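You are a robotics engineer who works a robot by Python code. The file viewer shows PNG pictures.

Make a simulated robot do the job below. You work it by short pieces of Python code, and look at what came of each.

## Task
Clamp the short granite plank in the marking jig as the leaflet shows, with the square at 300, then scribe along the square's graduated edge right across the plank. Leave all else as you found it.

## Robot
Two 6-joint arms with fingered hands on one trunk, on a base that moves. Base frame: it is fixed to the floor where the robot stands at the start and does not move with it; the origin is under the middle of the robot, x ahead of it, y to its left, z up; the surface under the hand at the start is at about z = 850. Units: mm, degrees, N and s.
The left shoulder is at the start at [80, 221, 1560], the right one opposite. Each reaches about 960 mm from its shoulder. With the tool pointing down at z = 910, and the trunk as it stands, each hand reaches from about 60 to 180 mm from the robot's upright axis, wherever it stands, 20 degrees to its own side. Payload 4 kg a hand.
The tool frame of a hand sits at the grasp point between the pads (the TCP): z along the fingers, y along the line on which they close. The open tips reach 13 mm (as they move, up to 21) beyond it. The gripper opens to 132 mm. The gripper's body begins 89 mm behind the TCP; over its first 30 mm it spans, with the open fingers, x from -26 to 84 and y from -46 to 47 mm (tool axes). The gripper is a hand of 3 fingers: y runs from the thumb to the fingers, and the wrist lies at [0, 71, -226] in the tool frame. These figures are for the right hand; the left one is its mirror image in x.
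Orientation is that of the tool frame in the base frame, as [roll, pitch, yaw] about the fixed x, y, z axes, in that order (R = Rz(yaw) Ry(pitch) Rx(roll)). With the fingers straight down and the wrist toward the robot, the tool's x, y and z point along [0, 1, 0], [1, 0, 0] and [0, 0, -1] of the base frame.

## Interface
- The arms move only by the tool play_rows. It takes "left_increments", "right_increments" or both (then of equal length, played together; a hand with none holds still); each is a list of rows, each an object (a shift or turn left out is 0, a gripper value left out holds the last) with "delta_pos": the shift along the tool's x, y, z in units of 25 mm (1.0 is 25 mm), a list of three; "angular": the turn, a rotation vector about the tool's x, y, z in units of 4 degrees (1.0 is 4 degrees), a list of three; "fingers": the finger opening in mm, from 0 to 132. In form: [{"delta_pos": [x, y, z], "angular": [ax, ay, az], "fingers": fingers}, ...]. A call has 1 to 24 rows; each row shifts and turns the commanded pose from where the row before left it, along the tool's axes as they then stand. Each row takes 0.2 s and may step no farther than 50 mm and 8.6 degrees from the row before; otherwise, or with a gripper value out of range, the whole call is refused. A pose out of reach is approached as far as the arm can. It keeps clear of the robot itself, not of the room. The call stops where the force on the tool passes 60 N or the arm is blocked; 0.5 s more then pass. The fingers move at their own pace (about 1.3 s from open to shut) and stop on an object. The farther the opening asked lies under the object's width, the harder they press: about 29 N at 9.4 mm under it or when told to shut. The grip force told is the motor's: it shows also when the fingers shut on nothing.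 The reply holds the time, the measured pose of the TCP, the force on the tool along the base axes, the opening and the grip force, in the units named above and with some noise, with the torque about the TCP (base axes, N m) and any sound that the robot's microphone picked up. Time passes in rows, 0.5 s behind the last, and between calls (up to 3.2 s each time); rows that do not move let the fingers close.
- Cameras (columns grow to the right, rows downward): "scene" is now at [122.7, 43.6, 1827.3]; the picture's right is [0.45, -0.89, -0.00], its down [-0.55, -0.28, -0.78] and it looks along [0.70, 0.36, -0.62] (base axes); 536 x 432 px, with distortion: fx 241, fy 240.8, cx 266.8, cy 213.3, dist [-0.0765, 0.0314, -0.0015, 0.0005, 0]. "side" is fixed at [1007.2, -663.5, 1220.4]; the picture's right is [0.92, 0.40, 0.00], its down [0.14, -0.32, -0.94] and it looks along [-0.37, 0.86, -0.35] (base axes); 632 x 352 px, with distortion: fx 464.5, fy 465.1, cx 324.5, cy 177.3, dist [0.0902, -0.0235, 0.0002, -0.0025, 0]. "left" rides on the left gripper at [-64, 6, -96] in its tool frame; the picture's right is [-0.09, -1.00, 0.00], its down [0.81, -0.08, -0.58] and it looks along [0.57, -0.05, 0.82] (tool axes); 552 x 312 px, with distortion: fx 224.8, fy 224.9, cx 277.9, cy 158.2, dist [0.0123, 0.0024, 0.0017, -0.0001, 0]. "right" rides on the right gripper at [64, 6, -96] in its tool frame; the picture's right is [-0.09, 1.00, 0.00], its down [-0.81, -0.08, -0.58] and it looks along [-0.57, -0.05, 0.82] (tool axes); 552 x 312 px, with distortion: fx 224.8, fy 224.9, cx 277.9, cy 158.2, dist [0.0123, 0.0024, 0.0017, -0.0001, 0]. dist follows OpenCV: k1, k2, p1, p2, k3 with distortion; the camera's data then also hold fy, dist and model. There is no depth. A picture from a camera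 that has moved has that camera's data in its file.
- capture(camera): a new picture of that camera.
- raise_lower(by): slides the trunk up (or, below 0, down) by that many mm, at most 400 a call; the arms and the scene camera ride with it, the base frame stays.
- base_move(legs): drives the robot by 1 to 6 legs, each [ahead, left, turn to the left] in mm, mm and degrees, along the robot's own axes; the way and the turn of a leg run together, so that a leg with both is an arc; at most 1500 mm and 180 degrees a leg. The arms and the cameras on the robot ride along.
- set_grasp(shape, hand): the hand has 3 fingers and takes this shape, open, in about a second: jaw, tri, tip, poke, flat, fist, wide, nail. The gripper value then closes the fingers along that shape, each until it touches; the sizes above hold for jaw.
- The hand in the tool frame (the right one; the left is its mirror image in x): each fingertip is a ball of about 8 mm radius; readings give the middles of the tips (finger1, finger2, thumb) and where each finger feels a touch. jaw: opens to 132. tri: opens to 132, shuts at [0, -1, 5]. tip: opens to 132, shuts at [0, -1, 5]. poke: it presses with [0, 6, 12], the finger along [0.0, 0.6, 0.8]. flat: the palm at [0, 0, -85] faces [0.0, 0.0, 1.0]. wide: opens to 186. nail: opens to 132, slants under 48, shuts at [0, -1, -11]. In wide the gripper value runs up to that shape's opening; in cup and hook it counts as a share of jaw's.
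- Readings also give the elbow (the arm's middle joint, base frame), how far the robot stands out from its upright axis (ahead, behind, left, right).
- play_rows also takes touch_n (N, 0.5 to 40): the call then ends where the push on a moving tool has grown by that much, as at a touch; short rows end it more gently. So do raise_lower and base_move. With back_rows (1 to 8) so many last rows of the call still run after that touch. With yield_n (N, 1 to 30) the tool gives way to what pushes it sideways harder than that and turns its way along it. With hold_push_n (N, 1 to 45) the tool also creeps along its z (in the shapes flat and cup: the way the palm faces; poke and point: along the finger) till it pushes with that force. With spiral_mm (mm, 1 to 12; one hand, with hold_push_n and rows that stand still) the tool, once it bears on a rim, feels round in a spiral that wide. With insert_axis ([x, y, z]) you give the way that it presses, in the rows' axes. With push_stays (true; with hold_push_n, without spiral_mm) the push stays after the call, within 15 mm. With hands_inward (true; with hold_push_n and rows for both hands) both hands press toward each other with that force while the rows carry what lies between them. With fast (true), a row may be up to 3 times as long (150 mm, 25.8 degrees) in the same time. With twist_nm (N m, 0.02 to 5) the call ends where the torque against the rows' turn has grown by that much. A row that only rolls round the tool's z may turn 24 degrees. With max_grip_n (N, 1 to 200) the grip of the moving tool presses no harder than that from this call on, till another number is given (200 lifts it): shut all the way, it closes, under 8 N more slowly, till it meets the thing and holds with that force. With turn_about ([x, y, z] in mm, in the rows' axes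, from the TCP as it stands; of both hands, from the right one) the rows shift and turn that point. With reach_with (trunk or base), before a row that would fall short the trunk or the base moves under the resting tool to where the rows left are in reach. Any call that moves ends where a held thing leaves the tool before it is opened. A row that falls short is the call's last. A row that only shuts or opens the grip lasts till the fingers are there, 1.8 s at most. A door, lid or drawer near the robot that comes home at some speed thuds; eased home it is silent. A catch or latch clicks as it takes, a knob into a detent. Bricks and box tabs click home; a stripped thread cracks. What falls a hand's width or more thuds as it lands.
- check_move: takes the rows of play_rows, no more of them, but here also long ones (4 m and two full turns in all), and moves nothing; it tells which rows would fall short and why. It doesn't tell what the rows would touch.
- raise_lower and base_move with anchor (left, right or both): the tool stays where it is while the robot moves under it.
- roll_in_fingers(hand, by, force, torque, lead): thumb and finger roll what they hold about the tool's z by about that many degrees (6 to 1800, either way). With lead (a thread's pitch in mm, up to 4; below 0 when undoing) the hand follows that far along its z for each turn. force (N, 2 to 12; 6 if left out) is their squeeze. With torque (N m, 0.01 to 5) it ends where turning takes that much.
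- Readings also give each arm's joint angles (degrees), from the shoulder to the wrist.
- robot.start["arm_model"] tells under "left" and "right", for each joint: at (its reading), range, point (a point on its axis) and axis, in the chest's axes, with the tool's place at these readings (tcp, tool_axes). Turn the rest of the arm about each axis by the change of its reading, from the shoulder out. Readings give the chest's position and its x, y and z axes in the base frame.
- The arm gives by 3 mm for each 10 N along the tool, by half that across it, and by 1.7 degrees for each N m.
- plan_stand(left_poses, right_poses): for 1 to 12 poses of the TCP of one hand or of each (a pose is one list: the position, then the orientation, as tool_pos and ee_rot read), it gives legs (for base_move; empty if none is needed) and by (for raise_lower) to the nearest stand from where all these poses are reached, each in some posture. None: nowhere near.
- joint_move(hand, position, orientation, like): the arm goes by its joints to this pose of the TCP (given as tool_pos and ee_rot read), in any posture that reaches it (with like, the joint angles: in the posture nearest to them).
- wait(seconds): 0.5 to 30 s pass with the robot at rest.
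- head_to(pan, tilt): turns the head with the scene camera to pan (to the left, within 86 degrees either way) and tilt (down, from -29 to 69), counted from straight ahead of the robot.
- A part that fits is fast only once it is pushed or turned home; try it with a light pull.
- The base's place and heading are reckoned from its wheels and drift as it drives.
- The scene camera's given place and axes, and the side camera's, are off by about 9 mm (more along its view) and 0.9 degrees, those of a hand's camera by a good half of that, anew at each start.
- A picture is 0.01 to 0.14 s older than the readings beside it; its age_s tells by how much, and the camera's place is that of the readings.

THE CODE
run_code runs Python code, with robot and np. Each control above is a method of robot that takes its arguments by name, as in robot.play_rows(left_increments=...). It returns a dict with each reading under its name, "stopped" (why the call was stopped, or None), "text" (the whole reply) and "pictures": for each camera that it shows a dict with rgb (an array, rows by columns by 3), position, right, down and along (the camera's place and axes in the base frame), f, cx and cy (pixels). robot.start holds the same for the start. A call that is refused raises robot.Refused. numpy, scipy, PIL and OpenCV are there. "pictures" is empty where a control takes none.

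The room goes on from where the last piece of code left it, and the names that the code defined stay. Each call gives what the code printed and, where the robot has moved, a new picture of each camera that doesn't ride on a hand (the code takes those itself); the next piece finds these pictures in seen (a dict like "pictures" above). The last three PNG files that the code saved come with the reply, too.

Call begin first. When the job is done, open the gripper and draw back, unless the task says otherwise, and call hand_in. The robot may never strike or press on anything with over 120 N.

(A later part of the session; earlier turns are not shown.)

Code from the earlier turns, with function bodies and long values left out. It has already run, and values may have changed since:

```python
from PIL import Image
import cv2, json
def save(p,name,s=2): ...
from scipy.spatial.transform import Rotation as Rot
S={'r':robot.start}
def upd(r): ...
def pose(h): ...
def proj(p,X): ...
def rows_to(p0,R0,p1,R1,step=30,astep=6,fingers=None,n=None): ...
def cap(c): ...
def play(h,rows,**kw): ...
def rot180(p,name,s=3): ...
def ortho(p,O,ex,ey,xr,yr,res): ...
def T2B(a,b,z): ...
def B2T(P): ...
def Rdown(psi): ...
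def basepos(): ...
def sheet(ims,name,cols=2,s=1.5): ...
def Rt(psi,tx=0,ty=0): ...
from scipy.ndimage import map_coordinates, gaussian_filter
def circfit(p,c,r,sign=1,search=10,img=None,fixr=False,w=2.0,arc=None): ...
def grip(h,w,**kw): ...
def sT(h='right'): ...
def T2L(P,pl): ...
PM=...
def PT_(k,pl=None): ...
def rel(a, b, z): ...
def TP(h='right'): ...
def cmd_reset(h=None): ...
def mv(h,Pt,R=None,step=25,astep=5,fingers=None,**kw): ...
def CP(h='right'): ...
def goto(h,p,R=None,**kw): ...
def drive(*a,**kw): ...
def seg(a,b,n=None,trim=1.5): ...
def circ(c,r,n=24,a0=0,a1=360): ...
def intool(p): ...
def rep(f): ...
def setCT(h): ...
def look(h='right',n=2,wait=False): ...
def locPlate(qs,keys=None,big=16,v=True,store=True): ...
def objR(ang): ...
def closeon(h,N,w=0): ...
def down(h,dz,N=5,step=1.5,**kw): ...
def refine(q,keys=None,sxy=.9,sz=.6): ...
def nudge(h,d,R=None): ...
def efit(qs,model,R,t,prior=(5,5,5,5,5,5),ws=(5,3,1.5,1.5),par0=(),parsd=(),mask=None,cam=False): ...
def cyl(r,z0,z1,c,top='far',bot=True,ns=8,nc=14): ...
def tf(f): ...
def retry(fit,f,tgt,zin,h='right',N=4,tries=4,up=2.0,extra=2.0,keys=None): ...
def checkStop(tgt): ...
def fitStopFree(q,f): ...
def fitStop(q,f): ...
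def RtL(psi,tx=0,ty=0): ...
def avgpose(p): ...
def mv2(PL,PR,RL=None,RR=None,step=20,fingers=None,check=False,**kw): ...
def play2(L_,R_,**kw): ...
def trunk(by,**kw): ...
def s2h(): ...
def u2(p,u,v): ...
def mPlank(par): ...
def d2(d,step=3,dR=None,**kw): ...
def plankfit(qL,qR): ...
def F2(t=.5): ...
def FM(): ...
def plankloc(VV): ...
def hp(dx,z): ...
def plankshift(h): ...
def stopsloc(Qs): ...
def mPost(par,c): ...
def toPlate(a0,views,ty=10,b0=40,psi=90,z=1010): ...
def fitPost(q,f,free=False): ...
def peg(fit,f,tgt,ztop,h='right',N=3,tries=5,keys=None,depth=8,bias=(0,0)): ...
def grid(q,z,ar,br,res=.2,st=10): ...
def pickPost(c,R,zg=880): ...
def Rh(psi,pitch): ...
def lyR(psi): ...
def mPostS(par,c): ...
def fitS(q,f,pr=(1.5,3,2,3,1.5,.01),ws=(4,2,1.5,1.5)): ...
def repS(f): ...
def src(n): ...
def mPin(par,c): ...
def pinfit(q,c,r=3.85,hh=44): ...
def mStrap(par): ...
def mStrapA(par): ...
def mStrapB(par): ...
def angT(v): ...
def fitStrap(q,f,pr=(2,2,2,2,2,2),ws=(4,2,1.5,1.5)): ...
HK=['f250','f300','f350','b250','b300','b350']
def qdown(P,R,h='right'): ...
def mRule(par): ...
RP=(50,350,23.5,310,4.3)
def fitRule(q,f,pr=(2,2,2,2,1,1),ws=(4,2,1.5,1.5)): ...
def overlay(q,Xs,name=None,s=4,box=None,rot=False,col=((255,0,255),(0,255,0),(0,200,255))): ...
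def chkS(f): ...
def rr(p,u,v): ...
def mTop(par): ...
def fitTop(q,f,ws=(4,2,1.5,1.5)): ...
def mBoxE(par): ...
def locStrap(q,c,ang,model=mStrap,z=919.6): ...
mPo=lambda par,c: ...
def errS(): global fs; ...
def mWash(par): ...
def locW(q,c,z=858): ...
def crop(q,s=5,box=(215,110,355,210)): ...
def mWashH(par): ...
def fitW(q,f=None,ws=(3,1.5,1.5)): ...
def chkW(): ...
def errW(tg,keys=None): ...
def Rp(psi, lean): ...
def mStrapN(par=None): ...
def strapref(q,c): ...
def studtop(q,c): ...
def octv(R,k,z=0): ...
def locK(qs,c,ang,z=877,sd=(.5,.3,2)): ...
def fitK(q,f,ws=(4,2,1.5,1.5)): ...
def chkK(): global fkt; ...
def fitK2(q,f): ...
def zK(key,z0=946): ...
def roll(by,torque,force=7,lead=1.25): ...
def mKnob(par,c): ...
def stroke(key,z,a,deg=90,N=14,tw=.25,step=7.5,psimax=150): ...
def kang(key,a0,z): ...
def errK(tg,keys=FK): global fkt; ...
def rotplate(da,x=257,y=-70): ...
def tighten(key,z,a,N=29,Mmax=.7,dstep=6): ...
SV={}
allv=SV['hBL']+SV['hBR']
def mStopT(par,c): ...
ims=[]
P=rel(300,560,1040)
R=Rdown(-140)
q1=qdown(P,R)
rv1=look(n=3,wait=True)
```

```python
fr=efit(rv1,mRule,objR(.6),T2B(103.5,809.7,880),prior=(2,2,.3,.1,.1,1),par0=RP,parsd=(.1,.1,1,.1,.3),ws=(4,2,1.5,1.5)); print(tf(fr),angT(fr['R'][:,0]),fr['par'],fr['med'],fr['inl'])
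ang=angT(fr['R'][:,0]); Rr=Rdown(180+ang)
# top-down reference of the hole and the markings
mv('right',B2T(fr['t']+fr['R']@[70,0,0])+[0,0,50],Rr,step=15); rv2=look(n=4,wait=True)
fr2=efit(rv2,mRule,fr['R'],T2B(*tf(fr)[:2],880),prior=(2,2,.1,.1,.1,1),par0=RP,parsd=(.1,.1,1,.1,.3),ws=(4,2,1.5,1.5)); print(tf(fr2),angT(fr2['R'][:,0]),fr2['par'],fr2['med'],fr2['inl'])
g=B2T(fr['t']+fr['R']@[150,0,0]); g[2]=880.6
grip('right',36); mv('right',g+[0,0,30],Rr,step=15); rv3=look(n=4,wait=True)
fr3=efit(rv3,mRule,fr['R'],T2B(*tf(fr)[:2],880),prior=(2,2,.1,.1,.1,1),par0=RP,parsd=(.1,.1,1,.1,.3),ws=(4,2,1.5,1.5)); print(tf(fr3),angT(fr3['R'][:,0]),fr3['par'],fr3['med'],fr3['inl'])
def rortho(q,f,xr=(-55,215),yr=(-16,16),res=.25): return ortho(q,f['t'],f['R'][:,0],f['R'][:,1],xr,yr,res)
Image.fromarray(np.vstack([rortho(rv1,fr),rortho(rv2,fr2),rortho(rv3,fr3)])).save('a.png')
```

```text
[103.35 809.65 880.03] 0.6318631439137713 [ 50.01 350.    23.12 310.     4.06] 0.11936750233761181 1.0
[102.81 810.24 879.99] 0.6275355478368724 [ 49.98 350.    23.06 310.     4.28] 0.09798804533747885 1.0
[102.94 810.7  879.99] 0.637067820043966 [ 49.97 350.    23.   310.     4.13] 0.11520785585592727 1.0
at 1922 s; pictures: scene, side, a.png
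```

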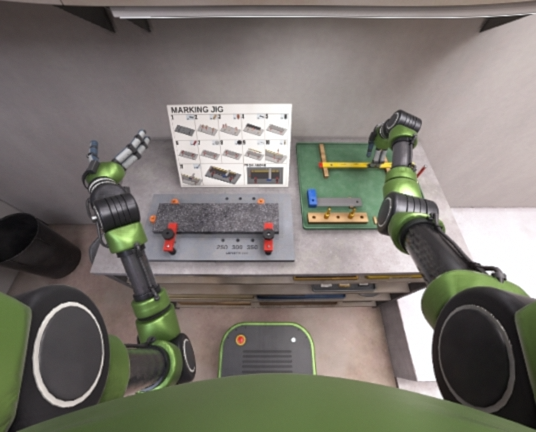

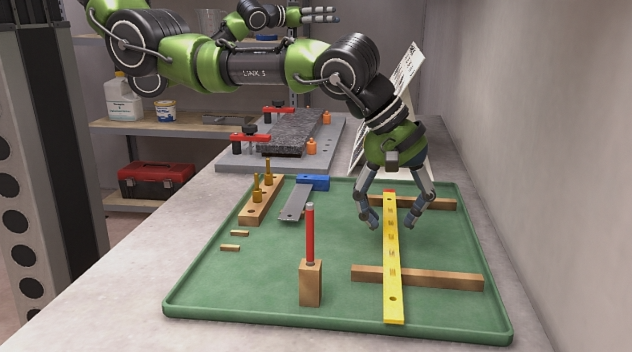

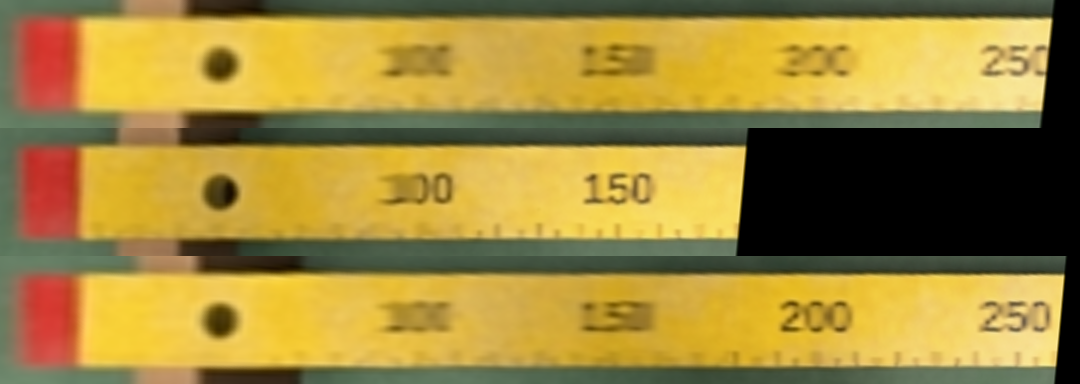

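```python
RP=(50,350,23.05,310,4.2)
g=B2T(fr3['t']+fr3['R']@[150,0,0]); g[2]=880.6
r=mv('right',g+[0,0,5],step=4,touch_n=3); r=mv('right',g,step=1.5,touch_n=3); q=look(wait=True); print(B2T(q['tp']),g)
e=B2T(q['tp'])-g
if abs(e[2])>.5 or abs(e[0])>1.2: nudge('right',-e*.8); q=look(wait=True); print(B2T(q['tp']))
grip('right',28); closeon('right',14); print(S['r']['right_fingertips'])
q=look(n=3); frt=dict(R=q['tR'].T@fr3['R'],t=q['tR'].T@(fr3['t']-q['tp'])); frt=fitRule(q,frt,ws=(7,4,2,1.5,1.5)); rep(frt)
def rsum(f): 
    c=f['t']+f['R']@[150,0,0]; print('rule centre',c,'pitch',round(np.degrees(f['R'][2,0]),2),'yaw',round(np.degrees(f['R'][1,0]),2),'roll',round(np.degrees(f['R'][2,1]),1),'med',round(f['med'],2),round(f['inl'],2),'w',S['r']['right_grip_width'],'F',B2T(S['r']['right_force']))
rsum(frt)
down('right',-9,N=0,step=2); q=look(n=3,wait=True); frt=fitRule(q,frt,ws=(7,4,2,1.5,1.5)); rsum(frt)
upd(robot.wait(seconds=4)); q=look(n=3); frt=fitRule(q,frt); rsum(frt)
Image.fromarray(rortho(intool(q),frt,(-55,235))).save('a.png'); save(q,'b.png')
```

```text
[251.77 813.12 880.31] [252.93 812.37 880.6 ]
right T[253.91 814.22 879.6 ] psi -179.2 tilt [-0.1 -0. ] F[-0.07 -0.02 -0.31] M[-0.03 -0.01  0.  ] w 21.3 gf 13.8 stop None ['right_touch: [[12.0, 12.0, 5.2], [-11.7, 11.6, 5.6], [0.2, -11.1, 2.9]]']
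[[12.5, 16.8, 4.3], [-11.9, 17.9, 5.0], [-0.2, -17.0, 3.1]]
t [-149.08    0.8    -0.99] rpy [ 0.75 -0.23 -0.14] par [ 50.   350.    23.06 310.     4.17] med 0.12 inl 0.97 n 113 sd [0.76 0.04 0.31 0.96 0.11 0.01]
rule centre [ 0.92  0.44 -0.39] pitch 0.23 yaw -0.14 roll -0.7 med 0.12 0.97 w 21.3 F [-0.42  1.06  0.4 ]
rule centre [ 0.64  0.5  -0.23] pitch 0.16 yaw -0.32 roll -1.3 med 0.1 0.98 w 21.2 F [-0.1   0.03 -1.1 ]
rule centre [ 0.76  0.07 -0.1 ] pitch 0.43 yaw -0.38 roll -1.4 med 0.01 0.99 w 21.0 F [-0.51  0.05 -2.1 ]
at 1935 s; pictures: scene, side, a.png, b.png
```

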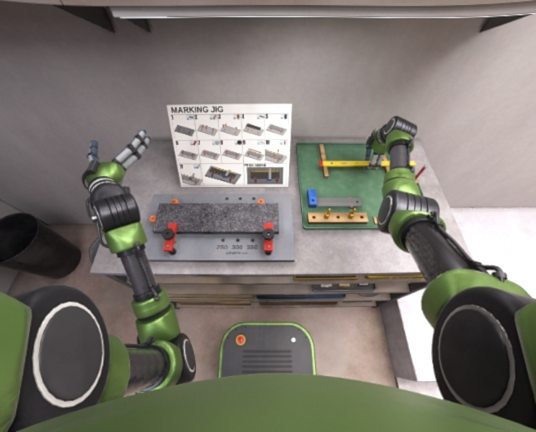

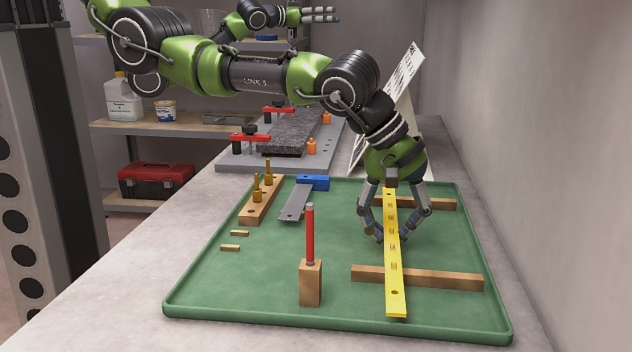

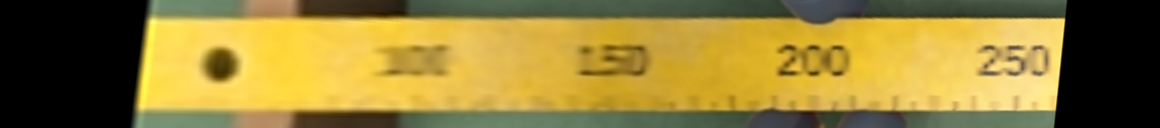

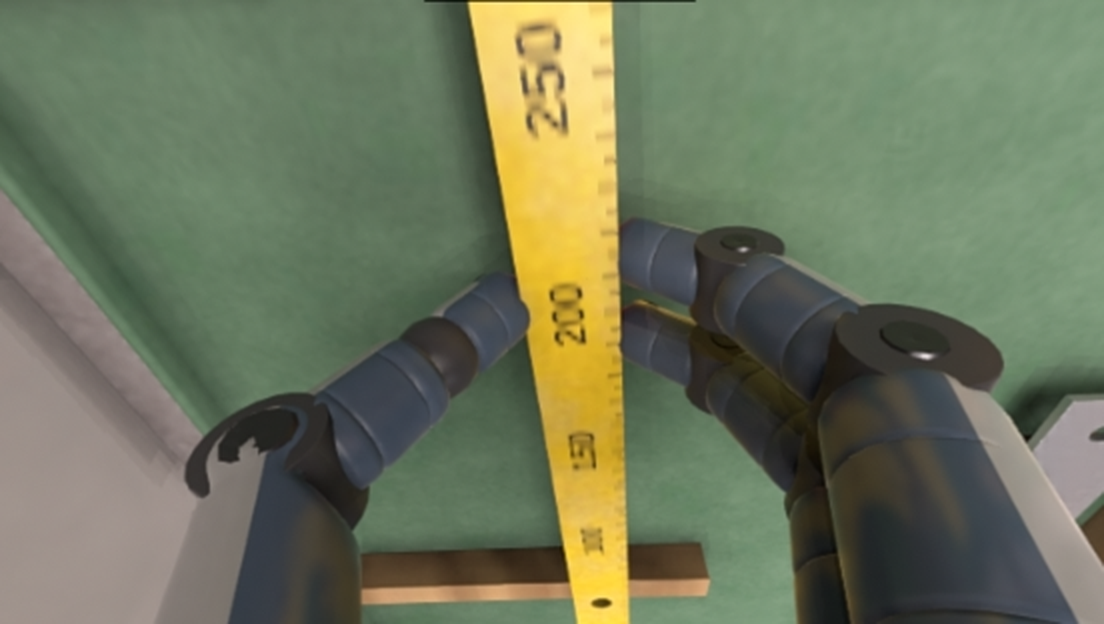

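```python
def chkR():
    global frt
    q=look(); frt=fitRule(q,frt,ws=(6,3,1.5,1.5)); rsum(frt); print('    ',TP())
    c=frt['t']+frt['R']@[150,0,0]
    if not 17.5<S['r']['right_grip_width']<24 or c[2]>2.2 or abs(frt['R'][2,0])>.06: raise Exception('grip')
    return q
down('right',-25,N=0,step=5); chkR()
a0,b0,_=basepos(); drive(a0-90,b0,hd=basepos()[2]); chkR()
mv('right',(CP()[0]+3,780,950),step=8); chkR()
mv('right',(CP()[0],650,968),step=10); chkR()
trunk(1520-S['r']['chest position'][2],anchor='right'); q=chkR(); print(S['r']['right_joint angles'])
```

```text
rule centre [ 0.54  0.07 -0.04] pitch 0.37 yaw -0.4 roll -1.1 med 0.03 0.99 w 20.7 F [ 0.31 -0.72 -1.1 ]
     [251.09 812.44 916.1 ]
base [-247.5   46.8   -0.1] None []
rule centre [-0.27  0.04 -0.07] pitch 0.34 yaw -0.4 roll -0.8 med 0.12 0.97 w 20.7 F [ 0.74 -0.32 -1.6 ]
     [161.16 811.65 916.8 ]
rule centre [ 0.61  0.04 -0.01] pitch 0.44 yaw -0.45 roll -0.9 med 0.1 0.97 w 20.7 F [-0.56  0.58 -1.4 ]
     [163.33 779.2  948.6 ]
rule centre [ 1.41 -0.44  0.25] pitch 0.89 yaw -0.34 roll -0.9 med 0.12 0.97 w 20.4 F [-0.32  1.03 -2.3 ]
     [162.25 648.11 971.3 ]
trunk 1520.2 None ['right_touch: [[11.3, 10.8, 4.7], [-12.0, 10.6, 4.6], [0.5, -12.2, 3.9]]']
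rule centre [ 1.52 -0.48  0.22] pitch 0.56 yaw -0.36 roll -0.1 med 0.12 0.96 w 20.4 F [ 0.96  0.76 -2.  ]
     [163.   648.51 969.2 ]
[23.0, 16.5, 0.0, 84.1, 16.9, -64.0, 153.6]
at 1946 s; pictures: scene, side
```

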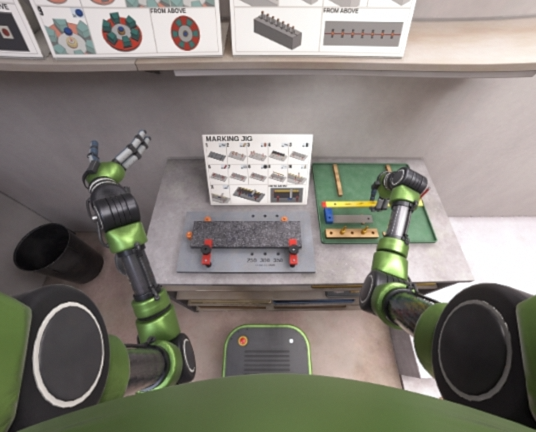

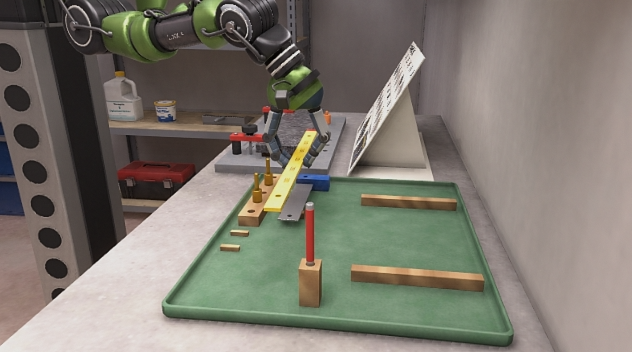

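```python
mv('right',(CP()[0],CP()[1],950),step=6)
drive(-500,15); chkR()
drive(-745,5); q=chkR(); print(basepos(),S['r']['right_joint angles'])
q=look(n=3,wait=True); save(q,'a.png')
Image.fromarray(grid(q,872,(-600,-250),(560,700),.3)).save('b.png')
```

```text
base [-501.    19.    -0.4] None []
rule centre [ 1.48 -0.46  0.25] pitch 0.54 yaw -0.37 roll -0.3 med 0.12 0.97 w 20.4 F [-0.17  0.47 -1.6 ]
     [-90.9  617.03 950.4 ]
base [-746.     4.    -0.9] None []
rule centre [ 0.81 -0.45  0.11] pitch 0.36 yaw -0.36 roll -0.0 med 0.12 0.99 w 20.4 F [-0.13  0.25 -1.1 ]
     [-335.85  601.66  950.1 ]
(np.float64(-745.9736497579894), np.float64(4.034088093306022), np.float64(-0.9000000000000004)) [23.0, 16.3, 0.0, 81.2, 17.4, -61.0, 152.6]
at 1952 s; pictures: scene, side, a.png, b.png
```

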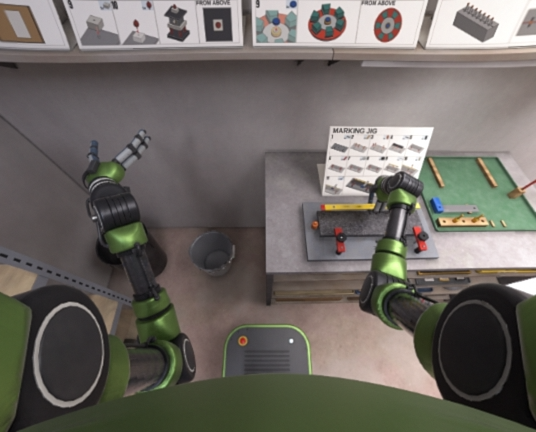

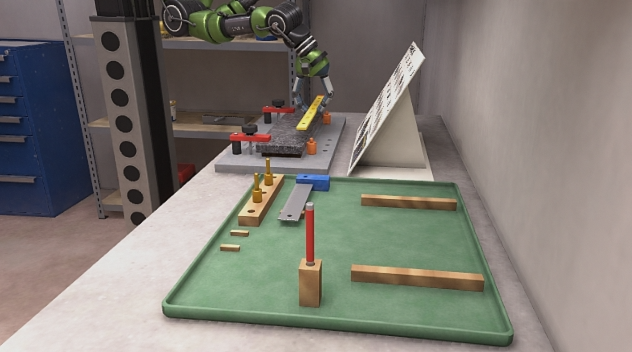

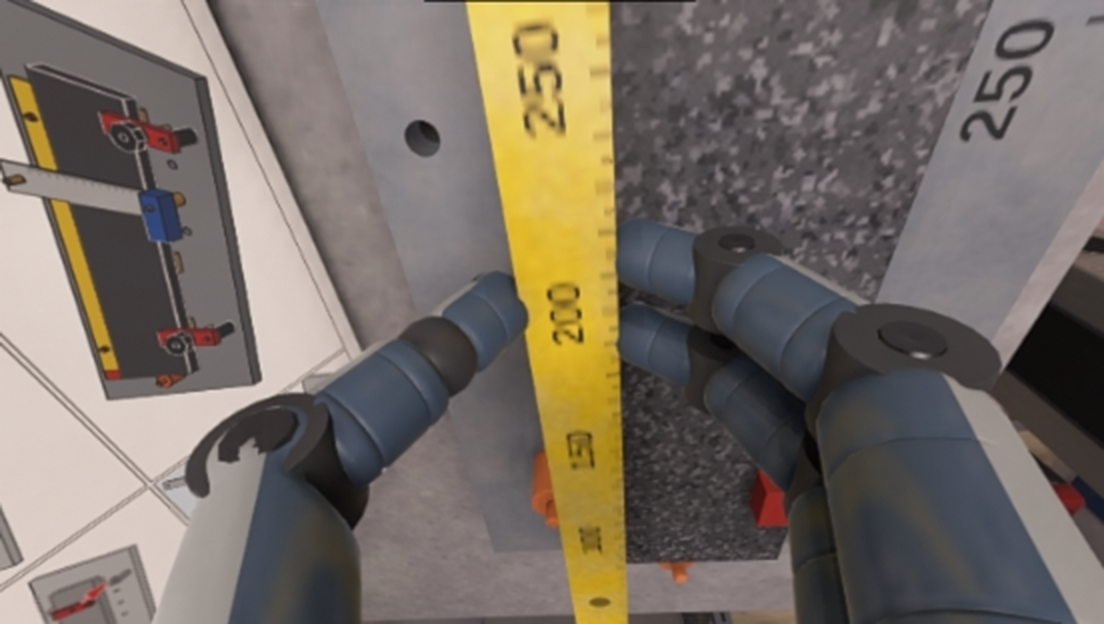

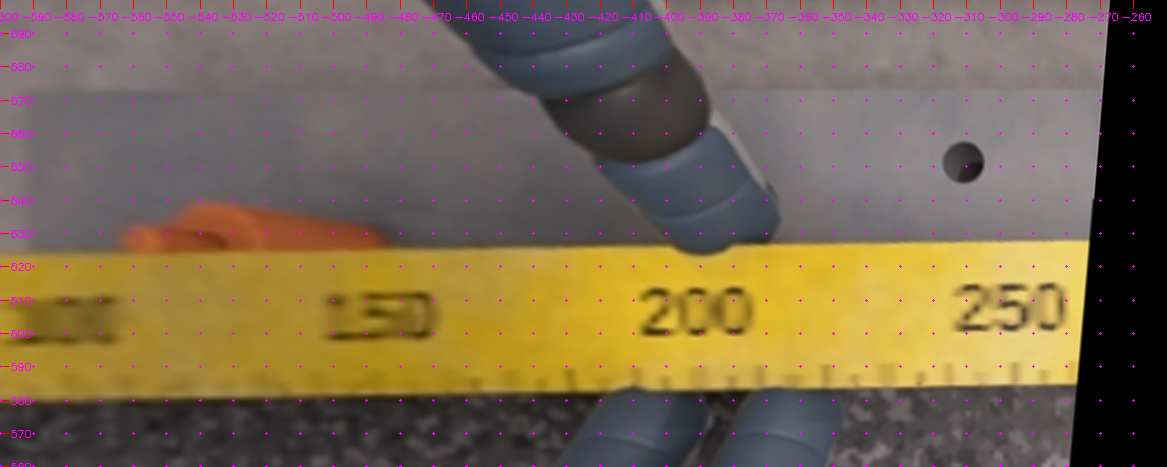

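```python
def tickphase(q,f,x0,x1,plot=False):
    xs=np.arange(x0,x1,.1); prof=0
    for y in (-10.6,-10.1,-9.6):
        X=f['t']+np.outer(xs,f['R'][:,0])+y*f['R'][:,1]; uv=proj(q,X); prof=prof+map_coordinates(q['rgb'][...,:2].astype(float).mean(2),[uv[:,1],uv[:,0]],order=3)
    p=prof-np.polyval(np.polyfit(xs,prof,3),xs); w=np.hanning(len(xs))**.5
    z=(-p*w*np.exp(2j*np.pi*xs/5)).sum()/w.sum(); return np.angle(z)/2/np.pi*5,abs(z)/3
print('ref',tickphase(rv2,fr2,80,125),tickphase(rv3,fr3,165,208),tickphase(rv3,fr3,135,165))
qi=intool(q); frt=fitRule(q,frt); rsum(frt); print(tickphase(qi,frt,168,205),tickphase(qi,frt,168,186),tickphase(qi,frt,186,205),tickphase(qi,frt,115,135))
# plate back edge in earlier views
for qq in allv:
    q_,ks=refine(qq,HK); x0=50 if qq in SV['hBL'][:0] else None
    c=T2L(B2T(qq['tp']),S['pl'])
    fe=efit(q_,[seg((c[0]-30,119.5,0),(c[0]+30,119.5,0),30)],objR(S['pl'][2]),T2B(*PT_((0,0,872))),prior=(.01,2,.01,.01,.01,.01),ws=(4,2,1.5)); print(c,'edge',119.5+fe['x'][1],fe['inl'],fe['n'])
```

```text
ref (np.float64(-0.41563879822750505), np.float64(6.165665169192539)) (np.float64(-0.9234555242991609), np.float64(6.536068291130604)) (np.float64(-0.9965587571880109), np.float64(6.498793498945251))
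rule centre [ 0.63 -0.45  0.18] pitch 0.37 yaw -0.35 roll -0.0 med 0.12 0.99 w 20.4 F [ 0.42  0.71 -1.4 ]
(np.float64(-1.2306440975449862), np.float64(6.7701763388862135)) (np.float64(-1.3653978235422057), np.float64(6.4232425221228695)) (np.float64(-1.1271226540562456), np.float64(6.697793347927035)) (np.float64(-1.4888508459858159), np.float64(5.690745369122343))
[49.51 76.  ] edge 120.15907121408901 1.0 30
[39.82 16.06] edge 119.66216176889807 0.8888888888888888 18
[360.77  71.16] edge 119.76062855030204 1.0 30
[347.36  20.78] edge 119.91117320401725 1.0 20
at 1952 s; pictures: none, as the robot has not moved
```

```python
def fitRule2(qi,f,tk=(170,206)):
    f=efit(qi,mRule,f['R'],f['t'],prior=(1,2,2,2,1,1),par0=RP,parsd=(.1,.1,.03,.02,.1),ws=(5,2,1.5))
    for i in range(2):
        ph,am=tickphase(qi,f,*tk)
        f=efit(qi,mRule,f['R'],f['t']+f['R'][:,0]*ph,prior=(.01,2,2,1,1,1),par0=RP,parsd=(.1,.1,.03,.02,.1),ws=(3,1.5,1.5))
    f['ph']=(ph,am); return f
f_=fitRule2(rv3,fr3); print('rv3',tf(f_),B2T(f_['t']+f_['R']@[150,0,0]),np.degrees(B2T(f_['R'][:,0])),f_['ph'])
def platefit(q,big=False):
    """plate pose as seen in this one picture: hole b250 + back edge"""
    pl=S['pl'].copy()
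    for it in range(2):
        c=PT_('b250',pl); cf,r,e,stg=circfit(q,c,6.05,search=4 if big and it==0 else 2.5); pl[:2]+=cf[:2]-c[:2]
        if not(e<.15 and 5.6<r<6.6): print('hole?',r,e)
    E=[seg((-20,120,0),(60,120,0),30),seg((222,120,0),(262,120,0),20)]
    f=efit(q,E+[circ((232,98,0),6.05,24)],objR(pl[2]),T2B(pl[0],pl[1],872),prior=(3,3,.01,.01,.01,1),ws=(3,2,1.5))
    return np.r_[tf(f)[:2],angT(f['R'][:,0])],f
pl,fp=platefit(q,True); print(pl,S['pl'],fp['med'],fp['inl'],fp['n'])
frt=fitRule2(qi,frt); rsum(frt); print(frt['ph'])
overlay(q,[fp['X'],frt['X']@q['tR'].T+q['tp']],'a.png',s=3,box=(150,0,400,312))
```

```text
rv3 [101.92 810.73 879.43] [251.92 812.38 879.28] [57.29  0.63 -0.06] (np.float64(-0.0515781549770298), np.float64(6.352245241772824))
[-543.    553.      0.07] [-543.28  554.55    0.07] 0.1098918429306348 1.0 48
rule centre [-0.63 -0.45  0.37] pitch 0.24 yaw -0.35 roll -0.2 med 0.12 0.98 w 20.4 F [ 0.42  0.71 -1.4 ]
(np.float64(-0.03372329915362398), np.float64(6.709884553732771))
at 1952 s; pictures: a.png
```

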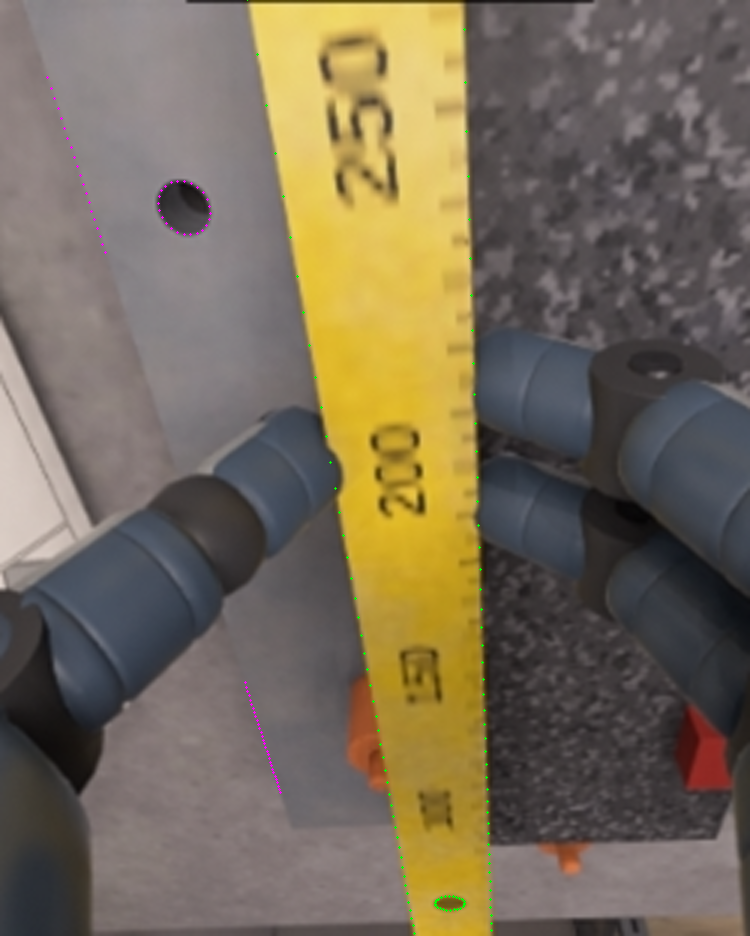

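```python
S['pl']=pl
def errR(v=True):
    global frt
    q=look(n=2); frt=fitRule2(intool(q),frt); pl,fp=platefit(q)
    Rw=q['tR']@frt['R']; tw=q['tp']+q['tR']@frt['t']; E=[]
    for x,k in ((0,'hBL'),(310,'hBR')):
        E.append(B2T(tw+Rw@[x,0,-4.7])-PT_((PM[k][0],PM[k][1],913),pl))
    E=np.array(E); roll=np.degrees(np.arcsin(Rw[2,1]))
    if v: print('L',E[0],'R',E[1],'roll',round(roll,1),'inl',round(frt['inl'],2),round(fp['inl'],2),fp['n'],'pl',pl,'F',B2T(S['r']['right_force']),'M',B2T(S['r']['right_torque']),'w',S['r']['right_grip_width'],'zc',round((frt['t']+frt['R']@[150,0,0])[2],2))
    return E,roll,q
def corrR(E,roll,hz,rollt=-14,gain=1.0,dzL=0):
    m=E.mean(0); yaw=(E[1,1]-E[0,1])/310; pit=(E[1,2]-E[0,2]+dzL)/310
    rv=T2B(np.radians(rollt-roll) if abs(rollt-roll)>1.5 else 0,pit*gain,-yaw*gain); Rc=Rot.from_rotvec(rv).as_matrix()
    P0,R0=pose('right'); cen=R0@(frt['t']+frt['R']@[155,0,-4.7])
    d=T2B(*((np.array([0,0,hz])-m)*gain))+cen-Rc@cen
    r=play('right',rows_to(P0,R0,P0+d,Rc@R0,step=5,astep=2.5)); cmd_reset('right'); return r
E,roll,q=errR(); corrR(E,roll,14)
for hz in (6,4,4):
    E,roll,q=errR(); corrR(E,roll,hz,gain=.9)
E,roll,q=errR(); save(q,'a.png')
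```

```text
L [  6.6  -21.01  32.51] R [  6.82 -16.54  31.27] roll 0.2 inl 0.98 0.98 49 pl [-543.06  553.08    0.04] F [ 0.42  0.71 -1.4 ] M [0.   0.01 0.01] w 20.4 zc 0.3
L [-0.29  0.02 15.48] R [-0.04  0.44 16.49] roll -14.5 inl 0.95 1.0 67 pl [-542.51  553.71   -0.05] F [-0.43 -1.44 -1.7 ] M [ 0.02 -0.01 -0.01] w 20.1 zc 0.25
L [-0.21 -0.25  6.2 ] R [ 0.04 -0.25  6.5 ] roll -14.4 inl 0.98 0.95 63 pl [-542.86  553.4    -0.03] F [-0.69 -0.21 -1.9 ] M [0.02 0.02 0.  ] w 20.1 zc 0.3
L [0.11 0.68 3.3 ] R [0.36 0.65 1.54] roll -14.0 inl 0.96 0.95 65 pl [-541.35  552.75    0.14] F [ 0.28 -0.81 -0.8 ] M [0.01 0.01 0.01] w 20.1 zc 0.31
L [-0.25 -0.88  4.36] R [-0.   -1.06  4.44] roll -14.6 inl 0.96 0.97 63 pl [-543.03  553.81   -0.01] F [ 0.75  1.13 -1.9 ] M [0.   0.01 0.03] w 20.1 zc 0.28
at 1956 s; pictures: scene, side, a.png
```

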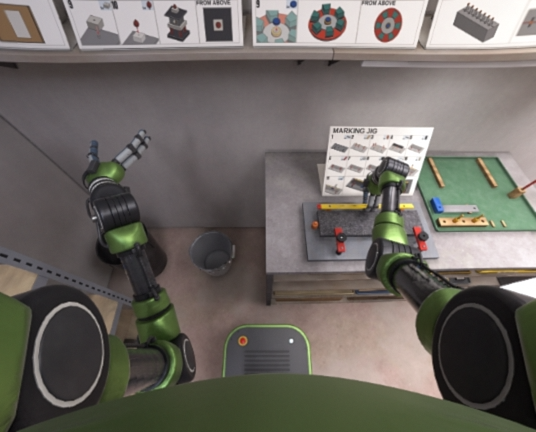

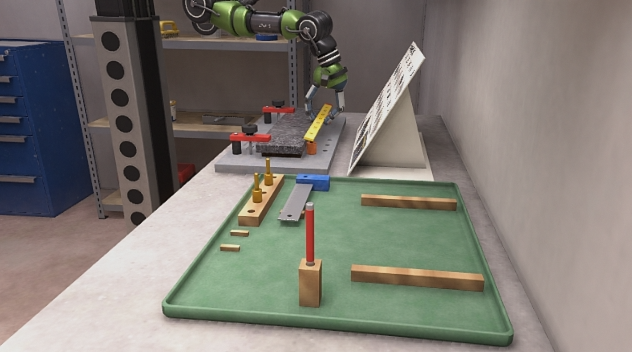

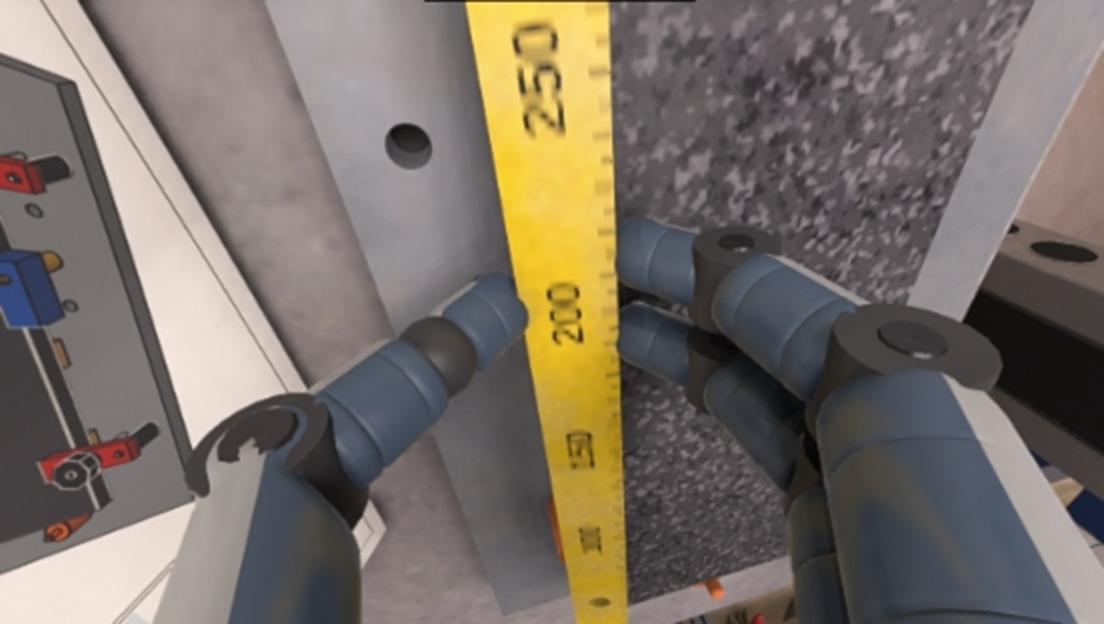

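```python
for i in range(6):
    m=E.mean(0)
    if np.linalg.norm(m[:2])<.4 and m[2]<2.2: break
    nudge('right',(-m[0]*.7,-m[1]*.7,(1.2-m[2])*.8)); E,roll,q=errR()
r=down('right',6,N=2.5,step=.5); E,roll,q=errR(); print(sT()); rsum(frt)
save(q,'a.png'); Image.fromarray(cv2.resize(cap('side')['rgb'][80:170,270:370],None,fx=8,fy=8,interpolation=cv2.INTER_CUBIC)).save('b.png')
```

```text
L [ 0.26 -0.34  2.92] R [ 0.5  -0.18  3.28] roll -14.8 inl 0.97 0.9 67 pl [-541.85  553.86    0.  ] F [-0.55  0.27 -1.1 ] M [ 0.03  0.05 -0.04] w 20.1 zc 0.26
L [ 0.28 -0.01  0.83] R [0.53 0.12 0.7 ] roll -13.9 inl 0.97 0.94 64 pl [-541.95  553.43    0.05] F [-0.15  0.56 -1.6 ] M [-0.01 -0.03  0.02] w 20.1 zc 0.33
L [-0.39 -0.01  0.94] R [-0.14  0.21  0.78] roll -14.1 inl 0.98 0.9 62 pl [-542.79  553.04   -0.01] F [ 0.78 -0.54 -1.3 ] M [ 0.02 -0.01 -0.02] w 20.1 zc 0.29
L [-0.01 -0.47 -0.09] R [0.24 0.3  1.2 ] roll -14.7 inl 0.98 0.9 63 pl [-542.47  553.56   -0.07] F [-1.09 -0.51  1.1 ] M [-0.05 -0.03 -0.02] w 20.3 zc 0.3
right T[-341.02  620.82  918.1 ] psi 179.6 tilt [  0.22 -14.15] F[-1.09 -0.51  1.1 ] M[-0.05 -0.03 -0.02] w 20.3 gf 13.8 stop stopped in row 6 (right hand): the force on the tool changed by as much as was asked; the commanded pose now lies on the row's line, as far along as the tool got ['right_touch: [[11.3, 12.0, 7.5], [-12.1, 11.4, 4.6], [0.2, -12.0, 3.5]]', "stopped in row 6 (right hand): the force on the tool changed by as much as was asked; the commanded pose now lies on the row's line, as far along as the tool got"]
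rule centre [-0.6  -0.58  0.3 ] pitch -0.03 yaw -0.44 roll 0.4 med 0.1 0.98 w 20.3 F [-1.09 -0.51  1.1 ]
at 1959 s; pictures: scene, side, a.png, b.png
```

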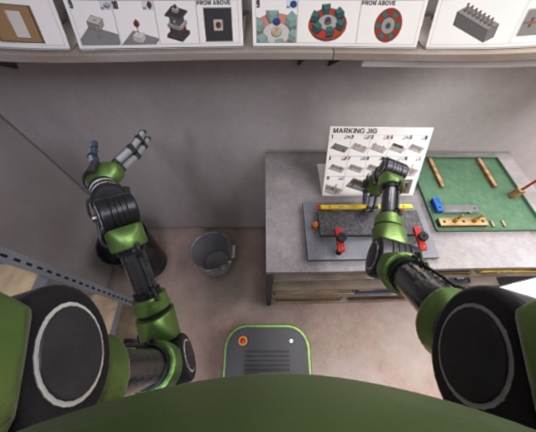

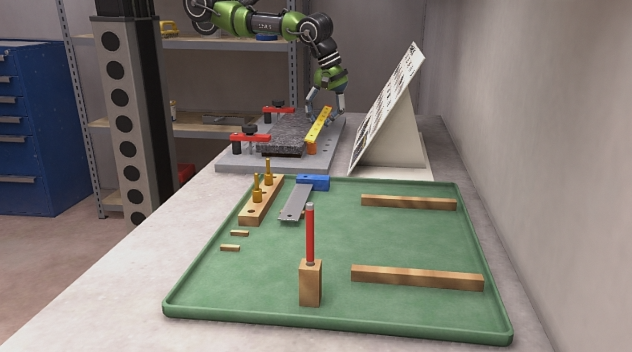

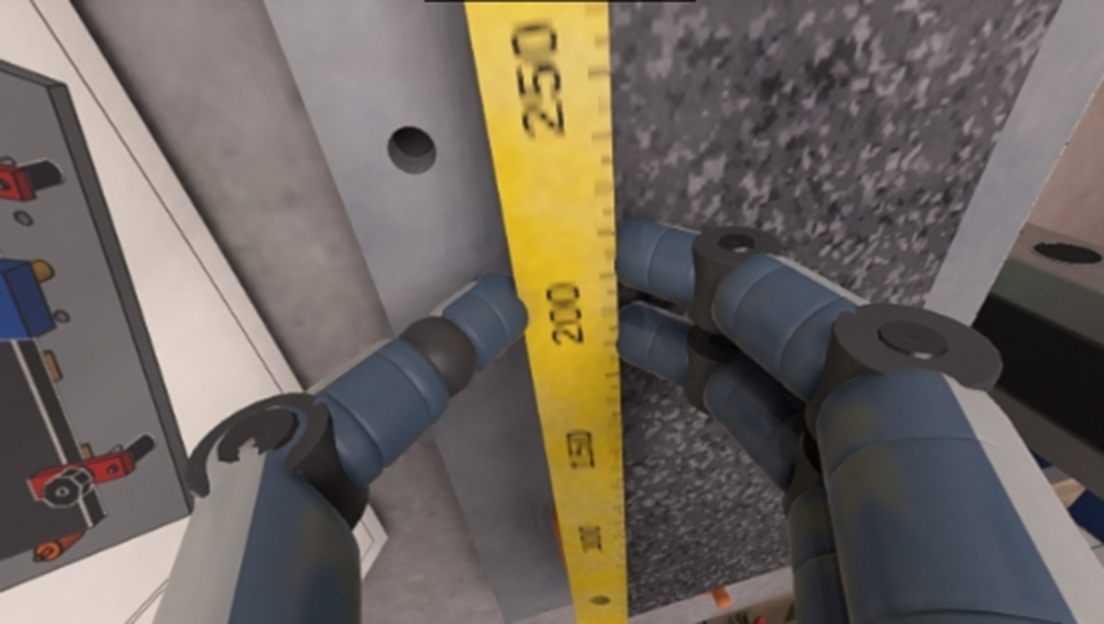

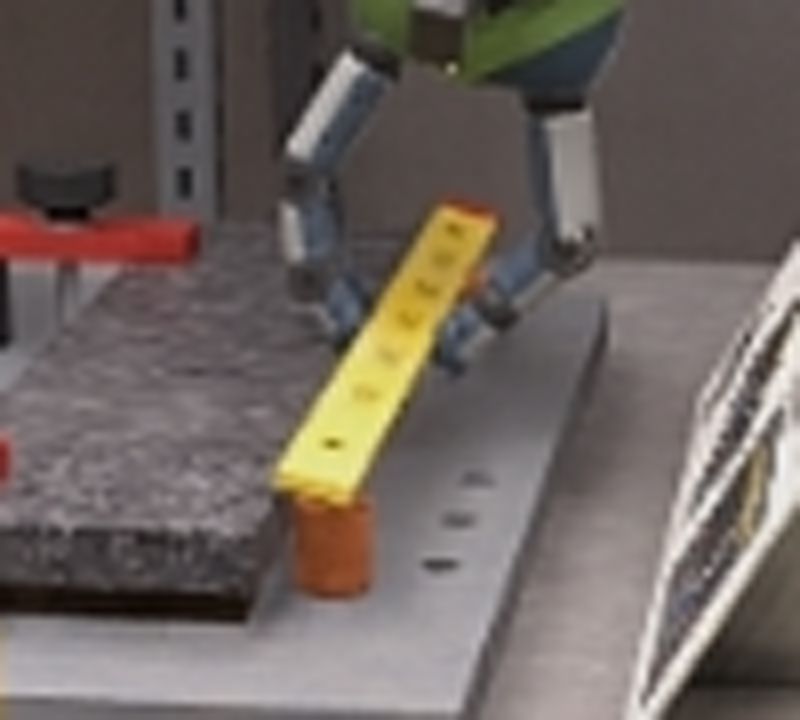

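```python
r=grip('right',0,max_grip_n=2); upd(robot.wait(seconds=1)); E,roll,q=errR(); rsum(frt); print(sT())
r=grip('right',0,max_grip_n=1); upd(robot.wait(seconds=2)); E,roll,q=errR(); rsum(frt); print(sT())
save(q,'a.png'); Image.fromarray(cv2.resize(cap('side')['rgb'][80:170,270:370],None,fx=8,fy=8,interpolation=cv2.INTER_CUBIC)).save('b.png')
```

```text
L [ 0.21 -0.41 -1.49] R [ 0.46  0.14 -1.25] roll -11.9 inl 0.98 0.87 63 pl [-542.48  553.66   -0.07] F [-1.41  0.52  0.9 ] M [-0.04  0.01  0.  ] w 19.6 zc 2.41
rule centre [-0.59 -0.52  2.41] pitch 0.18 yaw -0.44 roll -2.3 med 0.11 0.98 w 19.6 F [-1.41  0.52  0.9 ]
right T[-340.81  621.18  918.3 ] psi 179.6 tilt [  0.22 -14.06] F[-0.22  0.64  0.1 ] M[-0.04  0.01  0.  ] w 19.6 gf 2.3 stop None ['right_touch: [[9.8, 14.6, 9.7], [-12.8, 10.3, 4.5], [0.0, -12.2, 5.5]]']
L [-3.03 -1.55 -8.74] R [-2.78 -1.97 -8.7 ] roll -25.6 inl 0.82 0.94 63 pl [-542.05  553.5    -0.03] F [ 0.1  -0.03  1.4 ] M [-0.02 -0.01 -0.01] w 18.2 zc 9.81
rule centre [-3.66 -1.66  9.81] pitch 0.23 yaw -0.27 roll 11.4 med 0.12 0.82 w 18.2 F [ 0.1  -0.03  1.4 ]
right T[-340.91  621.2   918.6 ] psi 179.6 tilt [  0.22 -14.06] F[-0.01  0.37  1.05] M[-0.02 -0.01 -0.01] w 18.2 gf 1.1 stop None ['right_touch: [[9.3, 16.1, 14.7], -, [-0.4, -13.0, 10.1]]']
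at 1965 s; pictures: scene, side, a.png, b.png
```

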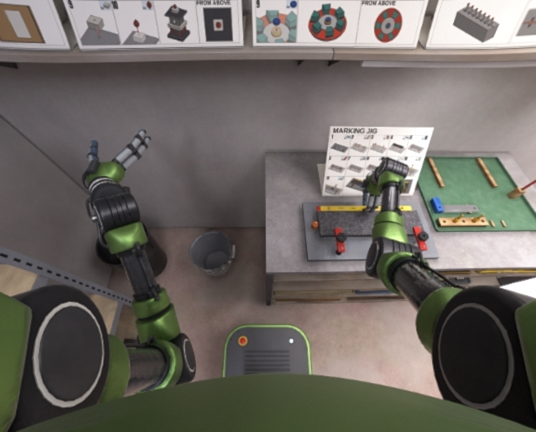

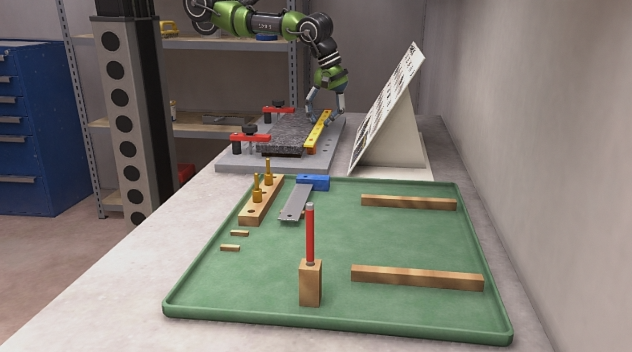

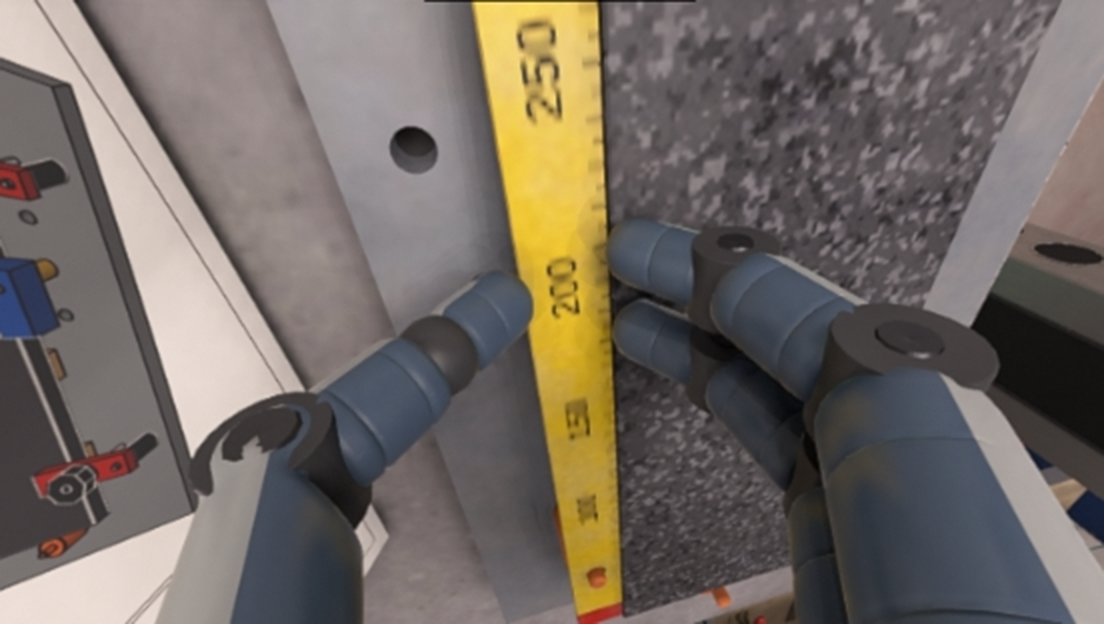

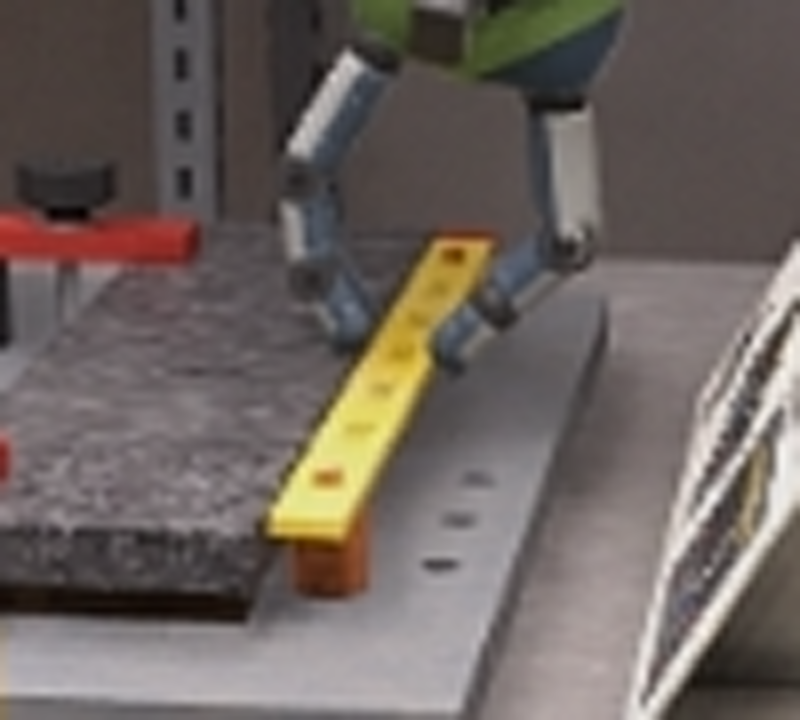

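```python
import inspect
print(sT()); print(S['r']['right_fingertips'])
down('right',-1,N=0)
grip('right',42,max_grip_n=15); grip('right',42); print(sT())
down('right',-70,N=0,step=8); print(sT())
q=look(wait=True); rot180(q,'a0.png',2)
s=robot.capture(camera='side')['pictures']['side']
Image.fromarray(s['rgb']).resize((1264,704),Image.LANCZOS).save('a1.png')
```

```text
right T[-340.91  621.2   918.6 ] psi 179.6 tilt [  0.22 -14.06] F[-0.01  0.37  1.05] M[-0.02 -0.01 -0.01] w 18.2 gf 1.1 stop None ['right_touch: [[9.3, 16.1, 14.7], -, [-0.4, -13.0, 10.1]]']
[[12.0, 16.6, 5.9], [-12.5, 17.5, 4.4], [-0.4, -18.8, 3.2]]
right T[-341.3   621.63  917.8 ] psi 179.6 tilt [  0.22 -14.06] F[ 0.04 -0.02 -0.14] M[0.01 0.01 0.  ] w 41.8 gf 0.1 stop None []
right T[-341.07  624.17  989.  ] psi 179.6 tilt [  0.22 -14.06] F[ 0.5   0.27 -0.3 ] M[-0.03  0.04  0.01] w 41.8 gf 0.0 stop None []
at 1972 s; pictures: scene, side, a0.png, a1.png
```

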